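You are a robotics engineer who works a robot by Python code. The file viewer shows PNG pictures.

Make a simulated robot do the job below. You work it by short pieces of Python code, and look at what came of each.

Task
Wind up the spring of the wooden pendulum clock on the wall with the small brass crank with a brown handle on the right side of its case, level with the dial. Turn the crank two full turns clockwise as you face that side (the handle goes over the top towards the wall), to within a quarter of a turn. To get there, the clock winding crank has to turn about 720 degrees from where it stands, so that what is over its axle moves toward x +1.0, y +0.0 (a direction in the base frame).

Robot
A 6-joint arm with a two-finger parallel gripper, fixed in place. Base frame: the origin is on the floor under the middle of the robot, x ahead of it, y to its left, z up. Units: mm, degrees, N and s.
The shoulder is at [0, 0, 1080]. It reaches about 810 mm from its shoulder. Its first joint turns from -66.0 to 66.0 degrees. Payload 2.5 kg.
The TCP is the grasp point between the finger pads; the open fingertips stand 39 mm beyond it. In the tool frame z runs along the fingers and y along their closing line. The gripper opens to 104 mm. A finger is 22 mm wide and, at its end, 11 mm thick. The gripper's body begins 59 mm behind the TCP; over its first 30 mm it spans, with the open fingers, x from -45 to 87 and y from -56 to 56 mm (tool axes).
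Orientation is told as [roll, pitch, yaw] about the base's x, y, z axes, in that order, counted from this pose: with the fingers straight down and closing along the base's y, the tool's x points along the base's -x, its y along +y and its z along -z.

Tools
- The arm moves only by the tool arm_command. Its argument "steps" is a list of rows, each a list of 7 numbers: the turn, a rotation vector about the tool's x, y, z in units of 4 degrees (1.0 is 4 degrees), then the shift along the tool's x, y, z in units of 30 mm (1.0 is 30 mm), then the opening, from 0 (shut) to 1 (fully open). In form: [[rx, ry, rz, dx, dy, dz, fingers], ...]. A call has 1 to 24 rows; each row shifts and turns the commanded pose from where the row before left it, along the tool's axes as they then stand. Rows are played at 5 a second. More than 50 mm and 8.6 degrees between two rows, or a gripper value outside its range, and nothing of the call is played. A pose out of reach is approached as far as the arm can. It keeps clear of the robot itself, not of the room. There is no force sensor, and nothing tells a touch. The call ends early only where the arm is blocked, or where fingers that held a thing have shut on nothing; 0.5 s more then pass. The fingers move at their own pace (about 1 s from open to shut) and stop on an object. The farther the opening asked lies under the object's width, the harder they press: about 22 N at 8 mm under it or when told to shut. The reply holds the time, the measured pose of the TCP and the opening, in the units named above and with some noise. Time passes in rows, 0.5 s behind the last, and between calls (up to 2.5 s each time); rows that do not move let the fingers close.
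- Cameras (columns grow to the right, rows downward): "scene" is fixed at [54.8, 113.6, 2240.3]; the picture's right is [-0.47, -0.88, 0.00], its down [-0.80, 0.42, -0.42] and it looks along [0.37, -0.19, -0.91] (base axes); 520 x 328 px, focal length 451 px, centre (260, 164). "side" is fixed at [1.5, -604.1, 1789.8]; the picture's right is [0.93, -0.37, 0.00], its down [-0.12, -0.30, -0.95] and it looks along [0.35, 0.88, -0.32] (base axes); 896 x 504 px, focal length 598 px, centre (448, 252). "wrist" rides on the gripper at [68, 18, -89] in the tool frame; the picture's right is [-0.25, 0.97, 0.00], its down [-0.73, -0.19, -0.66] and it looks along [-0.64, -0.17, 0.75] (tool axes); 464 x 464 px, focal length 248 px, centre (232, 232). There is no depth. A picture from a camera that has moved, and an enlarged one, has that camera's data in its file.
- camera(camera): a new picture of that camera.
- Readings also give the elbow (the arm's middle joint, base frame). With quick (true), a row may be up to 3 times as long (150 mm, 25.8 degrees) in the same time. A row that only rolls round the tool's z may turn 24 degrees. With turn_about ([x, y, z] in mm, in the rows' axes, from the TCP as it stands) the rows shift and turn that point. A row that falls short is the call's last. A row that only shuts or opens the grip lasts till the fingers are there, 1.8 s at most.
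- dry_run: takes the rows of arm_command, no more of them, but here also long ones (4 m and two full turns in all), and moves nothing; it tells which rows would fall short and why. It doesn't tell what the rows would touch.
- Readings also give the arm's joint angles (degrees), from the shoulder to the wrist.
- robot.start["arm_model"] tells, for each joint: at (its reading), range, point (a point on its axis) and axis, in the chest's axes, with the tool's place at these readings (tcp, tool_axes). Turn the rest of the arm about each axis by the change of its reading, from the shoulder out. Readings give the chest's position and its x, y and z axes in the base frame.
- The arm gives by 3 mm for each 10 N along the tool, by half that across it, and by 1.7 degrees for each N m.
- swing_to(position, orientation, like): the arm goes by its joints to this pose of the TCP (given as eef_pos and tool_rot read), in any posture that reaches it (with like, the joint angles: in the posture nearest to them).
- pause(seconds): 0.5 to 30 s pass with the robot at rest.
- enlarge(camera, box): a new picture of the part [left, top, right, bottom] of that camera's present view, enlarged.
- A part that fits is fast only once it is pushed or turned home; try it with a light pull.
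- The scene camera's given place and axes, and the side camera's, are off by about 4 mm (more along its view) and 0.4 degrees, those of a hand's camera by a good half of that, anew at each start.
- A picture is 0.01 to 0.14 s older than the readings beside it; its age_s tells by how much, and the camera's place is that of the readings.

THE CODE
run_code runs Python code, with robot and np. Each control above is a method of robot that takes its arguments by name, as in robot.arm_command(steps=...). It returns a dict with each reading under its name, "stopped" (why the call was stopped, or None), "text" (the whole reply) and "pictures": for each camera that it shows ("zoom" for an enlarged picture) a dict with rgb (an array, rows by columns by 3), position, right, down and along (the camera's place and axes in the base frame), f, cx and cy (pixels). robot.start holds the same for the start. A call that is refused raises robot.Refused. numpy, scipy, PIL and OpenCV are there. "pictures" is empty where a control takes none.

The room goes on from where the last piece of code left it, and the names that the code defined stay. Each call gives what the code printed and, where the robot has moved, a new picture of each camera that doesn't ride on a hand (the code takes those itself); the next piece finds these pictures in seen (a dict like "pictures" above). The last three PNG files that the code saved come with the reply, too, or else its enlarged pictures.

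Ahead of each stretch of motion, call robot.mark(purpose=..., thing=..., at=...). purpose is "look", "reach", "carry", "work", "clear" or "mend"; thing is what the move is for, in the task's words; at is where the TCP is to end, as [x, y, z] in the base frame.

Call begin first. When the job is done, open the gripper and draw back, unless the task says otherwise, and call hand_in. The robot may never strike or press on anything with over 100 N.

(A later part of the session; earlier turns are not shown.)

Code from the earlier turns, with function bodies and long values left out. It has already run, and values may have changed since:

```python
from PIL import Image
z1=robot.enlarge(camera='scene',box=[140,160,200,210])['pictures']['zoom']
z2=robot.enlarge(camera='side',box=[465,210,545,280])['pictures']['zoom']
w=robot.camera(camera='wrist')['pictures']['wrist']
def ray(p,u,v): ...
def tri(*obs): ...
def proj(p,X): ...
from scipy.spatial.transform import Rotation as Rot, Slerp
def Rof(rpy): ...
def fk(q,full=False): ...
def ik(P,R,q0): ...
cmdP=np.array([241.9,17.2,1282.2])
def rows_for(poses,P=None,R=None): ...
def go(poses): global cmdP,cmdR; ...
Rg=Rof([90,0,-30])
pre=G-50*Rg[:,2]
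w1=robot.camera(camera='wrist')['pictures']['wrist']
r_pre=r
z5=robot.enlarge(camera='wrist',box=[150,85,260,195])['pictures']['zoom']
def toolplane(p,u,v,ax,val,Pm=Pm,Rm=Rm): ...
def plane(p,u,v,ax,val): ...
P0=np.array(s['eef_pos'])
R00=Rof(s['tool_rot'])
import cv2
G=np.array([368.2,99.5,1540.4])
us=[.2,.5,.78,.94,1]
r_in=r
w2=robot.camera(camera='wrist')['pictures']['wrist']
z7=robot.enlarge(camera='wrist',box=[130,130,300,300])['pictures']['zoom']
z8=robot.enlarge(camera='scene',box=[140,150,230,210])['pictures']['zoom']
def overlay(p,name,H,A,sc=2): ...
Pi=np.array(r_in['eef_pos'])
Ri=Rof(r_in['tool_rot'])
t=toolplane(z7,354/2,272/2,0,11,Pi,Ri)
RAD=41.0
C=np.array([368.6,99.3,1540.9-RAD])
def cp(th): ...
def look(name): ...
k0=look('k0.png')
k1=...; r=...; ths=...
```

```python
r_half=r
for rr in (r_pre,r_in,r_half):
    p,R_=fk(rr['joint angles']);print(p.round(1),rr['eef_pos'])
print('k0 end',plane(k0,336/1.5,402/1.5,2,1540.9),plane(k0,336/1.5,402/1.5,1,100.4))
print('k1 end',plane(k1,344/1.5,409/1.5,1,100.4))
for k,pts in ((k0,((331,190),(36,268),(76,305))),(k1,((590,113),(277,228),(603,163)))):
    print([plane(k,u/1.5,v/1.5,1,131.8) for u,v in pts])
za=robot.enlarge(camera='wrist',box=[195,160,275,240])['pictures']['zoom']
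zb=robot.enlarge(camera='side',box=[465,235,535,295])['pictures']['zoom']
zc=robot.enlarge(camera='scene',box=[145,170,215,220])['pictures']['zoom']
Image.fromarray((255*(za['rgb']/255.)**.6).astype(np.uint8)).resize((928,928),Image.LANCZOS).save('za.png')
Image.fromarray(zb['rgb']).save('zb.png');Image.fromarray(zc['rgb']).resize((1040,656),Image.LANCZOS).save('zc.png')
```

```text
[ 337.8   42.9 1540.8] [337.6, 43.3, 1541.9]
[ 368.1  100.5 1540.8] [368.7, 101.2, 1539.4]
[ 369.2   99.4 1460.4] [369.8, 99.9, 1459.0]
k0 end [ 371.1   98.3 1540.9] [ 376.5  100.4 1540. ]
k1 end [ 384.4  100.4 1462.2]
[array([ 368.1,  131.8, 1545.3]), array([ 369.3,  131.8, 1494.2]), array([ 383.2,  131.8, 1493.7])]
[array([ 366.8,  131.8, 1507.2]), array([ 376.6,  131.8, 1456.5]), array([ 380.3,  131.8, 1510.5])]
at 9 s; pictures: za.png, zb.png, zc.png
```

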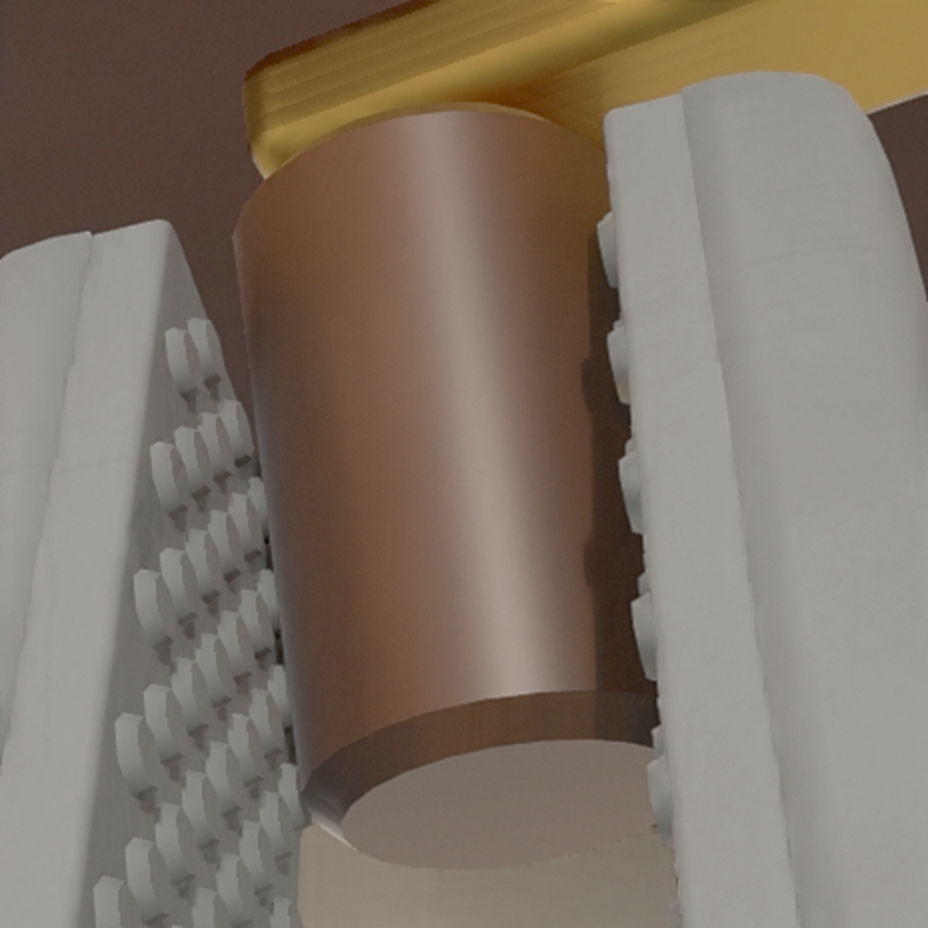

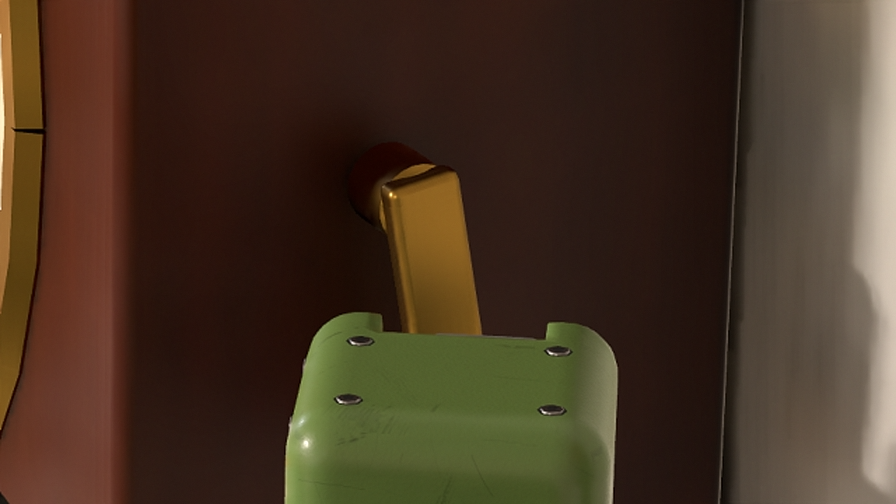

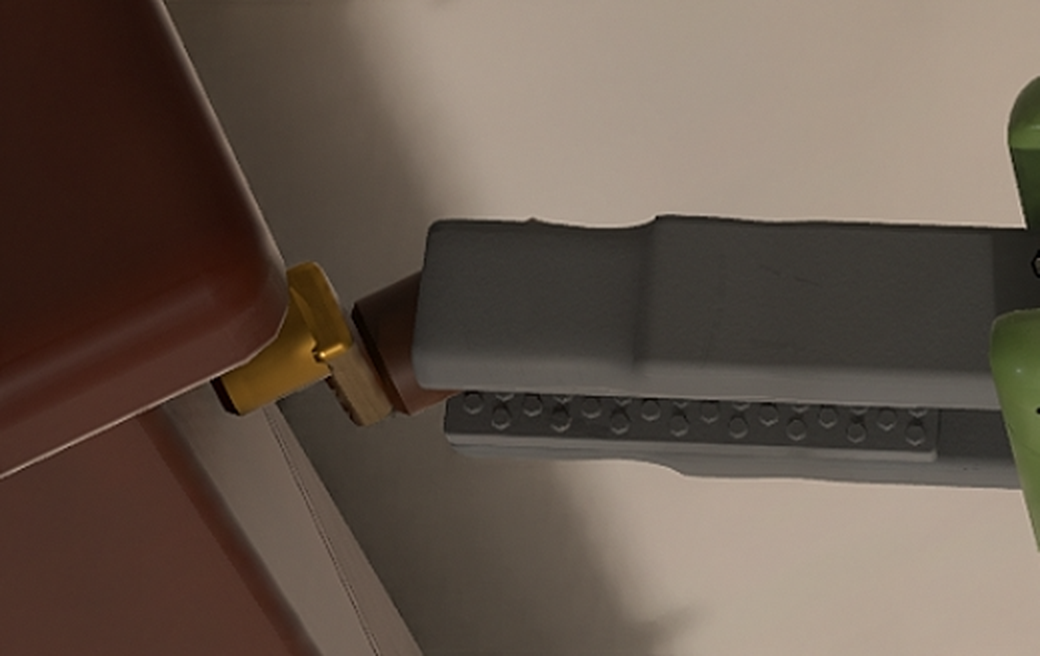

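```python
import itertools
par=np.array(list(itertools.product((0.4,0.7,1.0,1.5),(30,100,200,350))))
mu,tau=par.T
def sim(path,st=None,N0=22,rr=9,R=41,kx=5.3,kz=6.7,sub=1500):
    n=len(mu)
    st=st or dict(th=np.zeros(n),hx=np.zeros(n)+path[0][0],fu=np.zeros(n),fl=np.zeros(n),ft=np.zeros(n))
    th,hx,fu,fl,ft=[st[k].copy() for k in ('th','hx','fu','fl','ft')]
    kb=60.;h=0.003;lo=np.full(n,99.);hi=-lo;Fm=np.zeros(n)
    for a,b in zip(path[:-1],path[1:]):
        for i in range(sub):
            cx,cz=a[0]+(b[0]-a[0])*(i+1)/sub,a[1]+(b[1]-a[1])*(i+1)/sub
            c,sn=np.cos(th),np.sin(th)
            Fz=kz*(cz-R*c);Nl=np.maximum(N0+Fz/2,np.maximum(Fz,0));Nu=Nl-Fz
            T=-Fz*R*sn+fu*(R*c+rr)+fl*(R*c-rr)-ft*R
            dth=h*T/R/R;dh=h*(kx*(cx-hx)-fu-fl)
            fu=np.clip(fu+kb*(dh-(R*c+rr)*dth),-mu*Nu,mu*Nu);fl=np.clip(fl+kb*(dh-(R*c-rr)*dth),-mu*Nl,mu*Nl)
            ft=np.clip(ft+kb*R*dth,-tau/R,tau/R);th+=dth;hx+=dh
            off=R*np.sin(th)-hx;lo=np.minimum(lo,off);hi=np.maximum(hi,off);Fm=np.maximum(Fm,np.hypot(Fz,fu+fl))
    return dict(th=th,hx=hx,fu=fu,fl=fl,ft=ft,lo=lo,hi=hi,Fm=Fm,off=off)
def ell(ths,ax=41,az=41,x0=0): return [(x0+ax*np.sin(np.radians(t)),az*np.cos(np.radians(t))) for t in ths]
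np.set_printoptions(linewidth=200,suppress=True)
def rep(n,o): print(n,'\n th',np.degrees(o['th']).round(0),'\n lo',o['lo'].round(1),'\n hi',o['hi'].round(1),'\n F ',o['Fm'].round(0),'\n hx',o['hx'].round(1))
print(par.T)
h1=sim(ell([0]+ths+[180]));rep('first half',h1)
T=list(np.arange(180,721,15))+[720]
rep('circle on',sim(ell(T),h1))
rep('ellipse 50',sim(ell(T,50),h1))
rep('ellipse 46/43',sim(ell(T,46,43),h1))
rep('ellipse 41/44',sim(ell(T,41,44),h1))
```

```text
[[  0.4   0.4   0.4   0.4   0.7   0.7   0.7   0.7   1.    1.    1.    1.    1.5   1.5   1.5   1.5]
 [ 30.  100.  200.  350.   30.  100.  200.  350.   30.  100.  200.  350.   30.  100.  200.  350. ]]
first half 
 th [172. 171. 170. 169. 172. 171. 171. 169. 172. 171. 171. 170. 172. 172. 171. 171.] 
 lo [ -5.5  -5.9  -6.2  -6.7  -7.3  -7.6  -7.9  -8.3  -8.7  -8.9  -9.2  -9.6 -10.5 -10.7 -10.9 -11.2] 
 hi [4.9 5.2 5.6 6.1 4.6 4.7 4.9 5.2 4.1 4.2 4.3 4.4 3.3 3.2 3.2 3. ] 
 F  [27. 29. 34. 39. 40. 42. 45. 50. 51. 53. 55. 59. 62. 64. 66. 70.] 
 hx [0.7 1.  1.3 1.9 1.2 1.4 1.8 2.4 1.7 1.9 2.3 2.9 2.5 2.7 3.1 3.7]
circle on 
 th [712. 711. 710. 709. 712. 711. 711. 709. 712. 711. 711. 710. 714. 713. 713. 713.] 
 lo [-10.8 -11.4 -12.1 -13.1 -12.5 -12.9 -13.4 -14.1 -13.7 -13.9 -14.3 -14.8 -13.2 -13.3 -13.3 -13.4] 
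 hi [10.8 11.4 12.1 13.1 12.5 12.9 13.4 14.1 13.7 13.9 14.3 14.8 14.6 14.8 15.  15.2] 
 F  [46. 51. 59. 68. 64. 68. 74. 81. 77. 79. 82. 87. 84. 86. 89. 92.] 
 hx [-0.7 -1.  -1.3 -1.9 -1.2 -1.4 -1.8 -2.4 -1.7 -1.9 -2.3 -2.9 -2.4 -2.7 -3.1 -3.7]
ellipse 50 
 th [718. 717. 717. 715. 718. 717. 717. 716. 718. 717. 717. 716. 718. 718. 718. 717.] 
 lo [ -9.5  -9.9 -10.4 -11.  -10.9 -11.4 -12.  -12.4 -12.2 -12.4 -12.8 -13.3 -13.3 -13.2 -13.2 -13.2] 
 hi [11.9 12.5 13.3 14.4 13.8 14.2 14.8 15.5 15.  15.4 15.9 16.4 16.4 16.6 16.9 17.2] 
 F  [27. 30. 35. 42. 34. 37. 41. 47. 41. 42. 45. 49. 47. 49. 50. 53.] 
 hx [-0.7 -1.  -1.4 -1.9 -1.2 -1.4 -1.8 -2.4 -1.6 -1.9 -2.3 -2.8 -2.4 -2.6 -3.  -3.6]
ellipse 46/43 
 th [721. 719. 717. 715. 721. 720. 718. 716. 722. 720. 718. 717. 724. 722. 720. 718.] 
 lo [ -6.8  -7.6  -8.8  -9.9  -7.7  -8.5  -9.4 -10.6  -8.3  -9.2 -10.  -11.1  -8.6  -9.8 -10.7 -11.5] 
 hi [11.1 11.9 12.8 13.9 12.5 13.2 14.  14.8 13.5 14.  14.7 15.5 14.5 14.9 15.4 16. ] 
 F  [30. 35. 41. 49. 41. 45. 51. 59. 50. 54. 58. 63. 58. 61. 64. 68.] 
 hx [-0.9 -1.1 -1.4 -1.9 -1.4 -1.7 -2.  -2.5 -1.9 -2.2 -2.7 -3.2 -2.8 -3.1 -3.6 -4.2]
ellipse 41/44 
 th [726. 722. 719. 716. 729. 727. 722. 718. 730. 729. 726. 720. 730. 730. 729. 726.] 
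 lo [ -5.2  -4.6  -6.3  -8.4  -9.5  -7.2  -5.7  -7.9 -12.  -11.2  -7.7  -7.5 -12.4 -12.9 -13.6 -11. ] 
 hi [ 9.4 10.4 11.7 13.2 10.2 11.1 12.3 13.6 12.  11.6 12.7 13.8 14.6 14.3 13.7 13.8] 
 F  [35. 42. 50. 62. 48. 55. 64. 76. 59. 65. 72. 81. 66. 71. 77. 83.] 
 hx [-1.2 -1.2 -1.6 -2.  -1.9 -2.1 -2.2 -2.7 -2.2 -2.6 -2.9 -3.4 -2.9 -3.2 -3.7 -4.4]
at 9 s; pictures: none, as the robot has not moved
```

```python
import time
par2=np.array([(0.5,100),(0.5,400),(1.0,100),(1.0,400),(1.4,250)])
def shape(c,t):
    t=np.radians(t);c=np.asarray(c).T
    return (c[0]*np.sin(t)+c[1]*np.cos(t)+c[2]*np.sin(3*t)+c[3]*np.cos(3*t), c[4]*np.cos(t))
rng=np.random.default_rng(0);m=np.array([50,0,0,0,41.]);sd=np.array([3,3,1.2,1.2,1.]);t0=time.time()
for it in range(8):
    cs=m+sd*rng.standard_normal((80,5));cs[0]=m
    cc=np.repeat(cs,len(par2),0);mu,tau=np.tile(par2,(80,1)).T
    o=sim([shape(cc,t) for t in range(0,91,15)],sub=800)
    o=sim([shape(cc,t) for t in range(90,331,15)],o,sub=800)
    cost=(o['Fm']/6+np.maximum(o['hi'],-o['lo'])).reshape(80,-1).mean(1)
    e=cs[np.argsort(cost)[:12]];m=e.mean(0);sd=e.std(0)*1.2+.03
    print(it,m.round(1),cost.min().round(2),cost[0].round(2),round(time.time()-t0))
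mu,tau=par.T
for c in (m,[48,0,0,0,42]):
    o=sim([shape(c,t) for t in range(0,166,15)]);print('at165',np.degrees(o['th']).round(0),o['off'].round(1))
    rep(str(c),sim([shape(c,t) for t in range(165,541,15)],o))
```

```text
0 [49.8 -2.6  1.1 -0.8 41.4] 14.54 17.58 1
1 [48.6 -3.1  1.5 -1.5 41.7] 13.98 15.23 3
2 [48.  -3.3  1.4 -1.6 42.1] 13.92 14.4 4
3 [47.5 -3.1  1.5 -1.7 42.4] 13.95 13.97 5
4 [47.3 -3.1  1.2 -2.2 42.5] 13.77 13.97 7
5 [46.7 -3.   1.  -2.4 42.7] 13.57 13.79 8
6 [46.4 -3.   0.9 -3.  42.7] 13.48 13.6 9
7 [46.6 -3.2  0.9 -3.1 42.6] 13.44 13.47 10
at165 [164. 163. 161. 159. 164. 163. 162. 160. 164. 164. 162. 161. 164. 164. 163. 162.] [ -8.2  -7.4  -6.3  -5.   -8.7  -8.3  -7.6  -6.7  -9.3  -9.   -8.6  -8.  -10.3 -10.1 -10.   -9.7]
[46.61431076 -3.2007672   0.89077046 -3.14616579 42.60953967] 
 th [538. 536. 534. 532. 538. 537. 535. 533. 538. 537. 536. 534. 538. 537. 536. 535.] 
 lo [ -8.2  -7.4  -7.7  -8.6  -8.8  -8.3  -7.6  -8.4  -9.4  -9.1  -8.6  -8.4 -10.4 -10.2 -10.   -9.7] 
 hi [ 8.2  7.4  7.7  8.6  8.8  8.3  7.6  8.4  9.4  9.1  8.6  8.4 10.4 10.2 10.   9.7] 
 F  [16. 14. 17. 21. 20. 18. 20. 26. 23. 22. 25. 31. 28. 28. 32. 37.] 
 hx [ 7.9  8.1  8.5  8.9  8.5  8.7  9.1  9.6  9.   9.3  9.6 10.2 10.  10.2 10.6 11.1]
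at165 [163. 162. 161. 160. 163. 162. 161. 160. 163. 162. 161. 160. 163. 162. 162. 161.] [-1.7 -1.4 -1.  -0.6 -2.1 -1.9 -1.7 -1.4 -2.6 -2.5 -2.4 -2.3 -3.5 -3.5 -3.5 -3.6]
[48, 0, 0, 0, 42] 
 th [537. 536. 535. 534. 537. 536. 535. 534. 537. 536. 536. 535. 537. 536. 536. 535.] 
 lo [ -8.3  -8.9  -9.7 -10.7  -9.9 -10.3 -10.9 -11.7 -11.2 -11.5 -11.9 -12.4 -12.5 -12.7 -12.9 -13.2] 
 hi [ 8.3  8.9  9.7 10.7  9.9 10.3 10.9 11.7 11.2 11.5 11.9 12.4 12.5 12.7 12.9 13.2] 
 F  [17. 20. 24. 29. 23. 26. 30. 35. 29. 31. 35. 40. 35. 38. 40. 45.] 
 hx [1.6 1.8 2.2 2.8 2.1 2.4 2.7 3.3 2.6 2.9 3.3 3.8 3.5 3.8 4.1 4.7]
at 9 s; pictures: none, as the robot has not moved
```

```python
def camR(p): return np.stack([p['right'],p['down'],p['along']],1)
Rc=Rg.T@camR(w1);tc=Rg.T@(w1['position']-pre)
def tcp_from(p):
    R_=camR(p)@Rc.T
    return (p['position']-R_@tc).round(1),np.degrees(Rot.from_matrix(R_@Rg.T).as_rotvec()).round(2)
for n,p,c in (('w1',w1,pre),('w2',w2,G),('k0',k0,G),('k1',k1,cp(180)),('za',za,cp(180))):
    print(n,tcp_from(p),(tcp_from(p)[0]-c).round(1))
print('axle base',tri((k0,82/1.5,197/1.5),(k1,541/1.5,60/1.5),(z5,195/2,305/2)))
for yy in (130.,131.,132.):
    print(yy,'glints',plane(k0,331/1.5,189/1.5,1,yy),plane(k0,36/1.5,268/1.5,1,yy),plane(k1,591/1.5,112/1.5,1,yy),plane(za,262/2,155/2,1,yy))
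for yy in (99.,100.):
    print(yy,'end',plane(k0,336/1.5,402/1.5,1,yy),plane(za,525/2,803/2,1,yy))
print('side',plane(z2,369,390,1,132),plane(z2,423,384,1,132),plane(zb,391,193,1,132),plane(zb,459,175,1,132),plane(z2,474,213,1,100.8))
```

```text
w1 (array([ 338. ,   42.4, 1541. ]), array([-0., -0.,  0.])) [ 0.  -0.1  0. ]
w2 (array([ 368.6,   99.7, 1540.9]), array([-0.1 ,  0.05,  0.11])) [0.4 0.2 0.5]
k0 (array([ 370.3,  100.5, 1539.5]), array([-0.13,  0.05, -0.03])) [ 2.1  1.  -0.9]
k1 (array([ 369.5,   98.7, 1462. ]), array([-0.27,  0.03, -0.09])) [ 0.9 -0.6  3.1]
za (array([ 369.5,   98.7, 1462. ]), array([-0.27,  0.03, -0.09])) [ 0.9 -0.6  3.1]
axle base (array([ 368.6,  143.7, 1502.8]), [0.7, 0.9, 0.4])
130.0 glints [ 365.4  130.  1545.7] [ 366.8  130.  1495.7] [ 364.2  130.  1506.7] [ 375.   130.  1456.8]
131.0 glints [ 366.8  131.  1545.5] [ 368.2  131.  1494.9] [ 365.6  131.  1507.1] [ 376.5  131.  1456.4]
132.0 glints [ 368.2  132.  1545.4] [ 369.6  132.  1494. ] [ 366.9  132.  1507.4] [ 378.   132.  1456.1]
99.0 end [ 372.8   99.  1540.6] [ 380.9   99.  1463.5]
100.0 end [ 375.4  100.  1540.2] [ 383.7  100.  1463.1]
side [ 369.5  132.  1494.4] [ 381.7  132.  1494.1] [ 368.   132.  1504.2] [ 381.   132.  1505.8] [ 375.5  100.8 1540.4]
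at 9 s; pictures: none, as the robot has not moved
```

```python
CF=[47.5,-3.2,1.3,-1.8,41.4];C=np.array([369.0,99.8,1500.2])
def ep(t):
    x,z=shape(CF,t);return C+np.array([x,0,z])
print(ep(172))
robot.mark(purpose='mend',thing='grip on the brown handle of the clock winding crank',at=[float(x) for x in ep(172).round(1)])
r=go([(cmdP.copy(),Rg,0.225),(ep(172),Rg,0.225),(ep(172),Rg,0.225),(ep(172),Rg,0.0)])
k2=look('k2.png')
zb=robot.enlarge(camera='side',box=[465,235,535,295])['pictures']['zoom'];Image.fromarray(zb['rgb']).save('zb.png')
```

```text
[ 380.95271958   99.8        1459.20290195]
t: 11.4
eef_pos: [379.1, 99.0, 1461.0]
tool_rot: [90.1, 0.1, -30.0]
finger_gap: 17.3
joint angles: [16.4, -1.2, 0.0, 86.3, 61.7, 91.2, -22.0]
elbow: [19.6, -5.8, 1411.5]
joints allow a turn about the tool's z of: [190.0, -150.0]
chest position: [-0.3, 1.1, 1081.0]
chest axes: [[1.0, 0.0, 0.0001], [0.0, 1.0, 0.0], [-0.0001, 0.0, 1.0]]
stopped None cmd [ 381.    99.8 1459.2] err [-1.9 -0.8  1.8] []
at 11 s; pictures: scene, side, k2.png, zb.png
```

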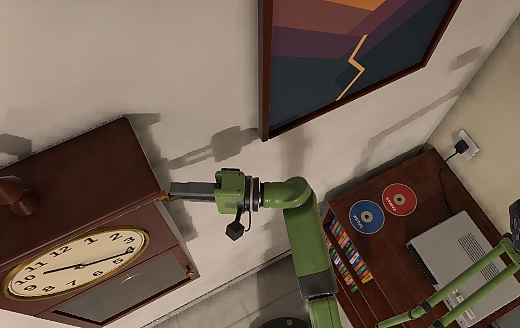

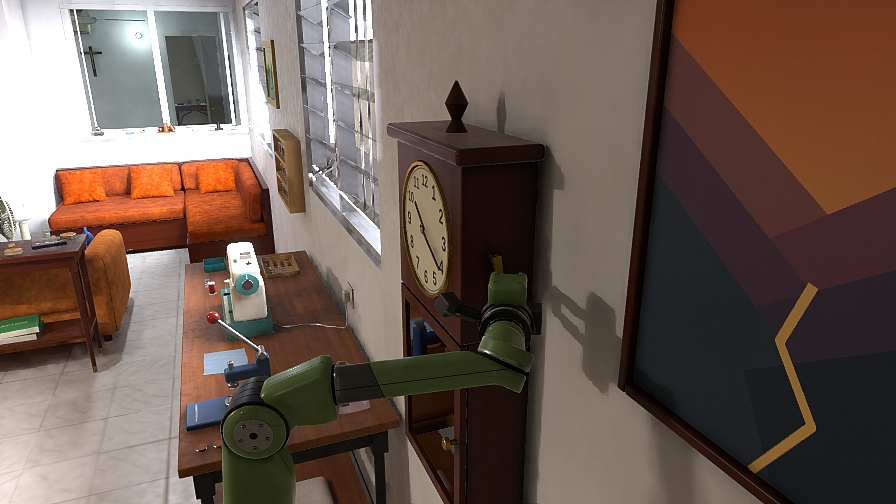

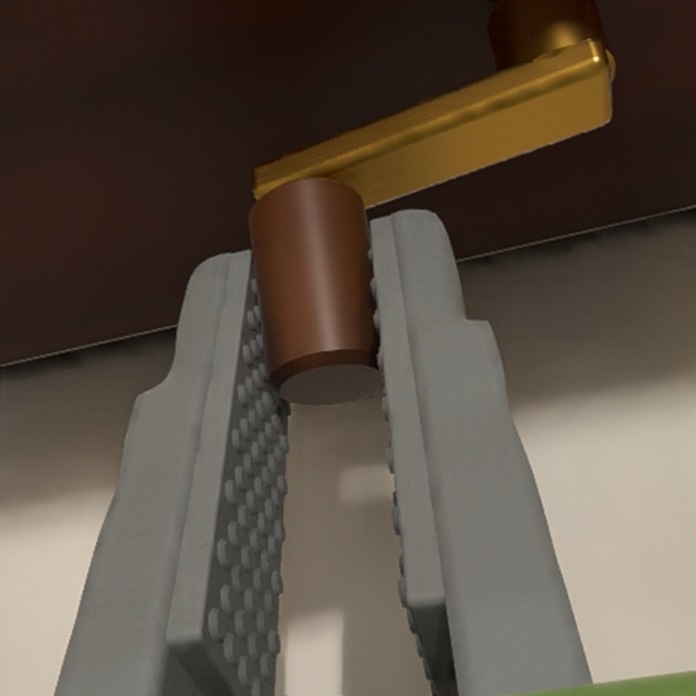

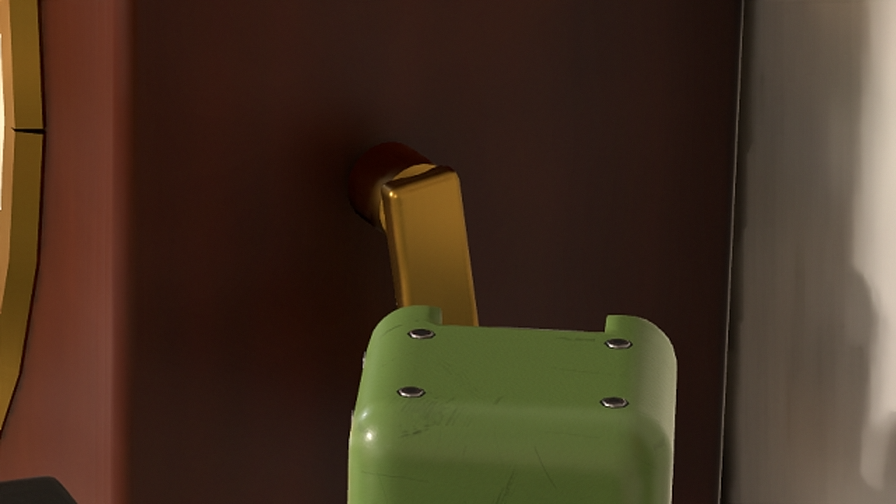

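```python
robot.mark(purpose='work',thing='clock winding crank',at=[float(x) for x in ep(724).round(1)])
r=go([(ep(t),Rg,0.0) for t in range(180,361,15)])
print(fk(r['joint angles'])[0].round(1))
k3=look('k3.png')
```

```text
t: 14.4
eef_pos: [362.7, 99.1, 1540.1]
tool_rot: [89.6, 0.4, -29.8]
finger_gap: 17.8
joint angles: [17.6, 1.3, 0.0, 65.4, 56.3, 94.5, -3.9]
elbow: [35.5, -11.3, 1412.0]
joints allow a turn about the tool's z of: [170.0, -160.0]
chest position: [-0.3, 1.0, 1081.0]
chest axes: [[1.0, 0.0, 0.0001], [0.0, 1.0, 0.0001], [-0.0001, -0.0001, 1.0]]
stopped None cmd [ 364.    99.8 1541.6] err [-1.3 -0.7 -1.5] []
[ 362.8   98.6 1539.8]
at 14 s; pictures: scene, side, k3.png
```

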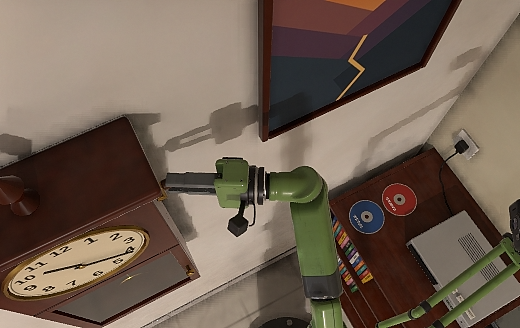

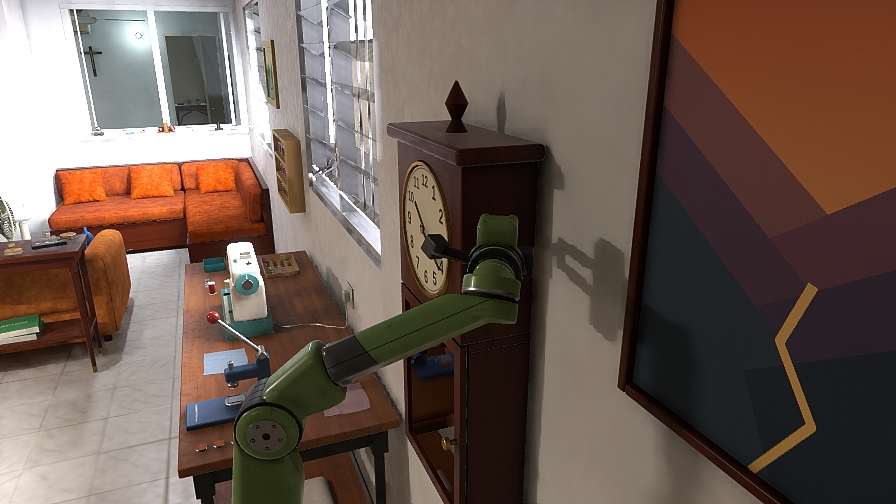

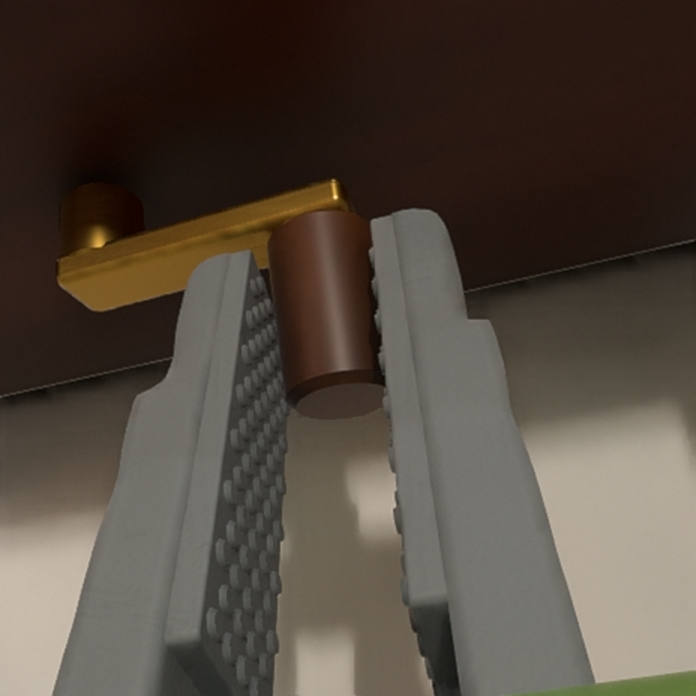

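```python
C=C+np.array([0.4,0.7,0])
r=go([(ep(t),Rg,0.0) for t in list(np.linspace(370,715,23))+[724]])
print(fk(r['joint angles'])[0].round(1))
k4=look('k4.png')
```

```text
t: 19.6
eef_pos: [367.7, 98.9, 1539.4]
tool_rot: [89.6, 0.5, -29.9]
finger_gap: 17.8
joint angles: [17.1, 2.0, 0.0, 64.5, 56.3, 93.9, -3.5]
elbow: [37.6, -12.3, 1411.8]
joints allow a turn about the tool's z of: [170.0, -160.0]
chest position: [-0.3, 1.0, 1081.0]
chest axes: [[1.0, 0.0, 0.0001], [0.0, 1.0, 0.0001], [-0.0001, -0.0001, 1.0]]
stopped None cmd [ 368.   100.5 1541.5] err [-0.3 -1.6 -2.1] []
[ 367.    99.8 1540.1]
at 20 s; pictures: scene, side, k4.png
```

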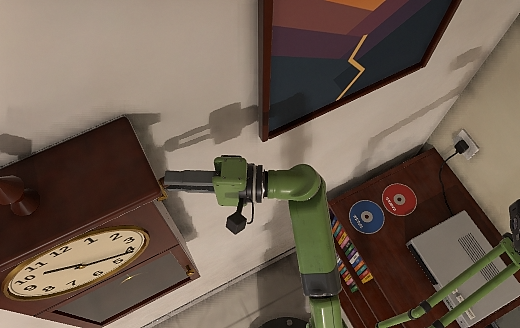

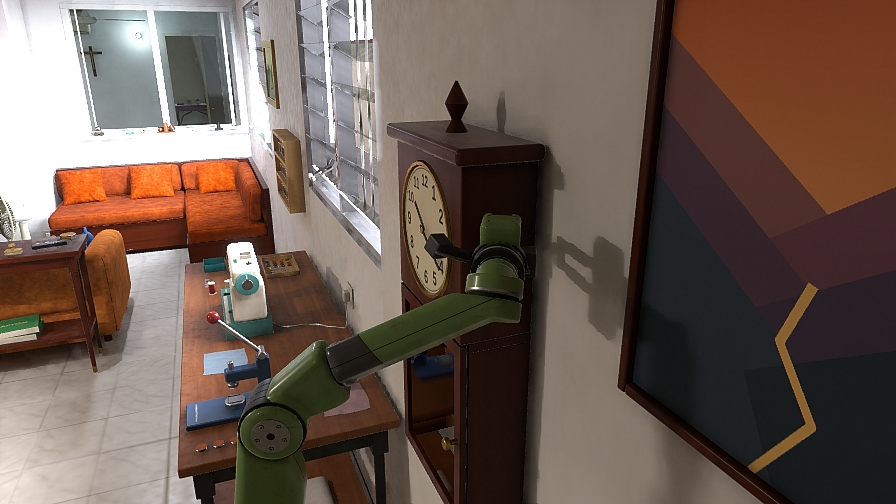

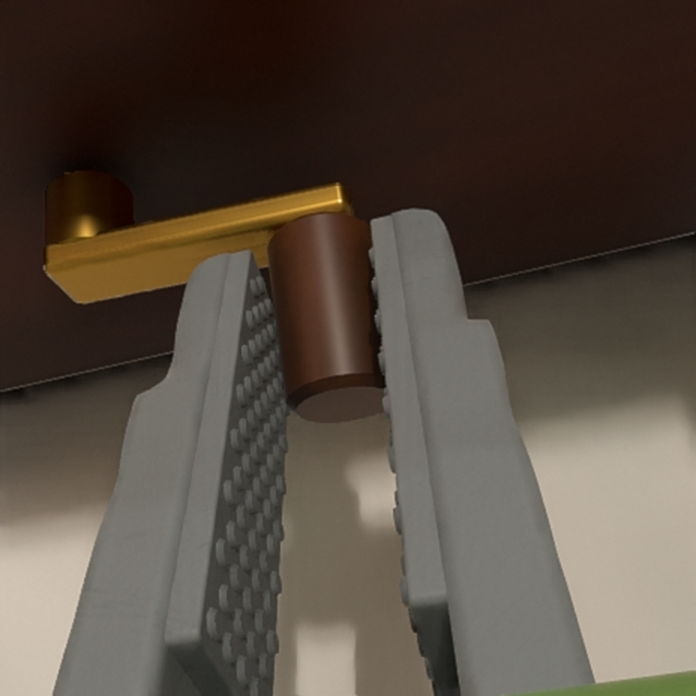

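```python
out=cmdP-110*Rg[:,2]
robot.mark(purpose='clear',thing='clock winding crank',at=[float(x) for x in out.round(1)])
p0=cmdP.copy()
r=go([(p0,Rg,0.32)]+[(p0+(out-p0)*u,Rg,g) for u,g in ((.1,.4),(.3,.55),(.55,.75),(.8,.95),(.95,1),(1,1))])
k5=robot.enlarge(camera='wrist',box=[130,50,290,210])['pictures']['zoom'];Image.fromarray(k5['rgb']).save('k5.png')
zs=robot.enlarge(camera='scene',box=[140,160,200,210])['pictures']['zoom']
Image.fromarray(np.hstack([z1['rgb'],zs['rgb']])).save('cmp.png')
```

```text
t: 22.0
eef_pos: [313.3, 4.1, 1541.7]
tool_rot: [90.1, 0.2, -30.1]
finger_gap: 103.5
joint angles: [40.1, 1.5, 0.0, 65.4, 51.3, 123.2, -19.2]
elbow: [27.0, -23.0, 1411.4]
joints allow a turn about the tool's z of: [190.0, -150.0]
chest position: [-0.2, 1.1, 1081.0]
chest axes: [[1.0, 0.0, 0.0], [0.0, 1.0, 0.0], [0.0, 0.0, 1.0]]
stopped None cmd [ 313.     5.2 1541.5] err [ 0.3 -1.1  0.2] []
at 22 s; pictures: scene, side, k5.png, cmp.png
```

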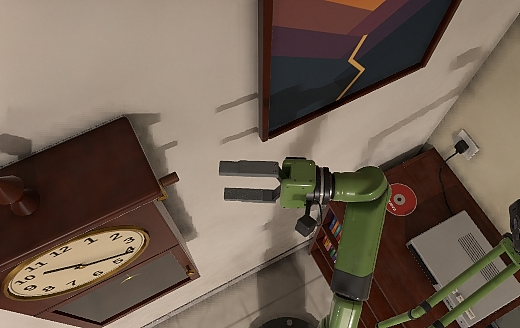

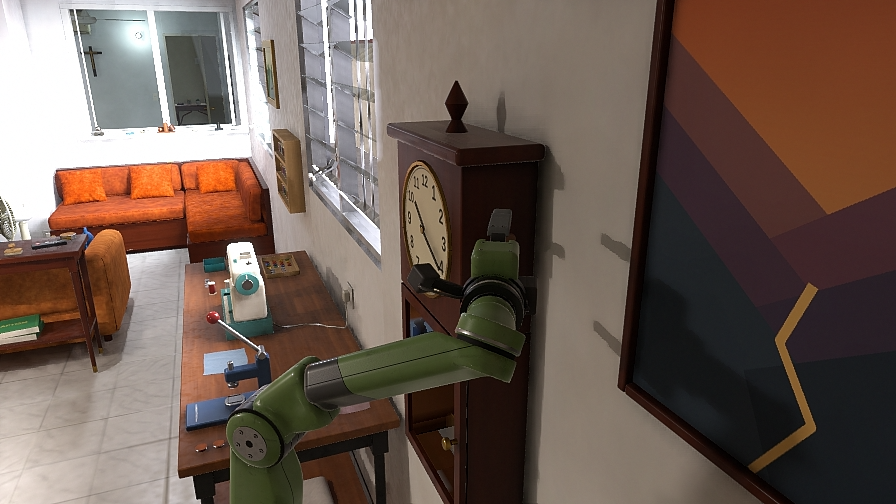

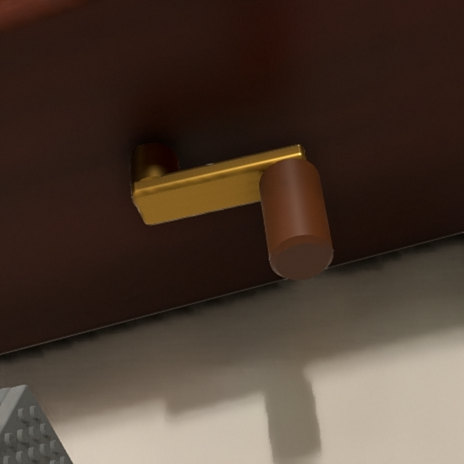

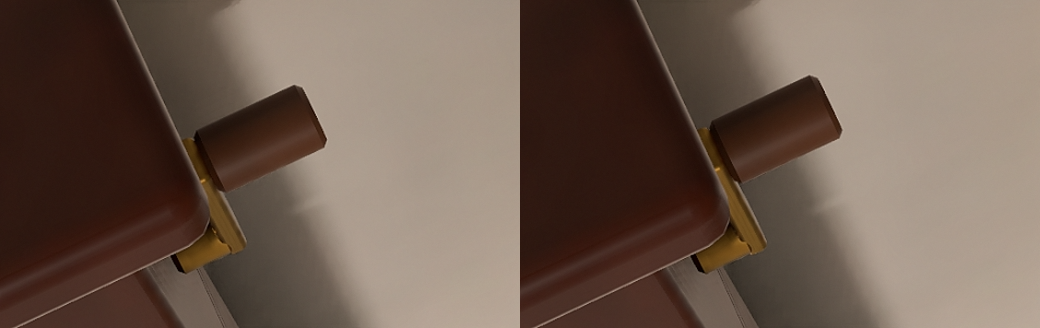

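Request:
hand_in()

```text
Handed in.
```

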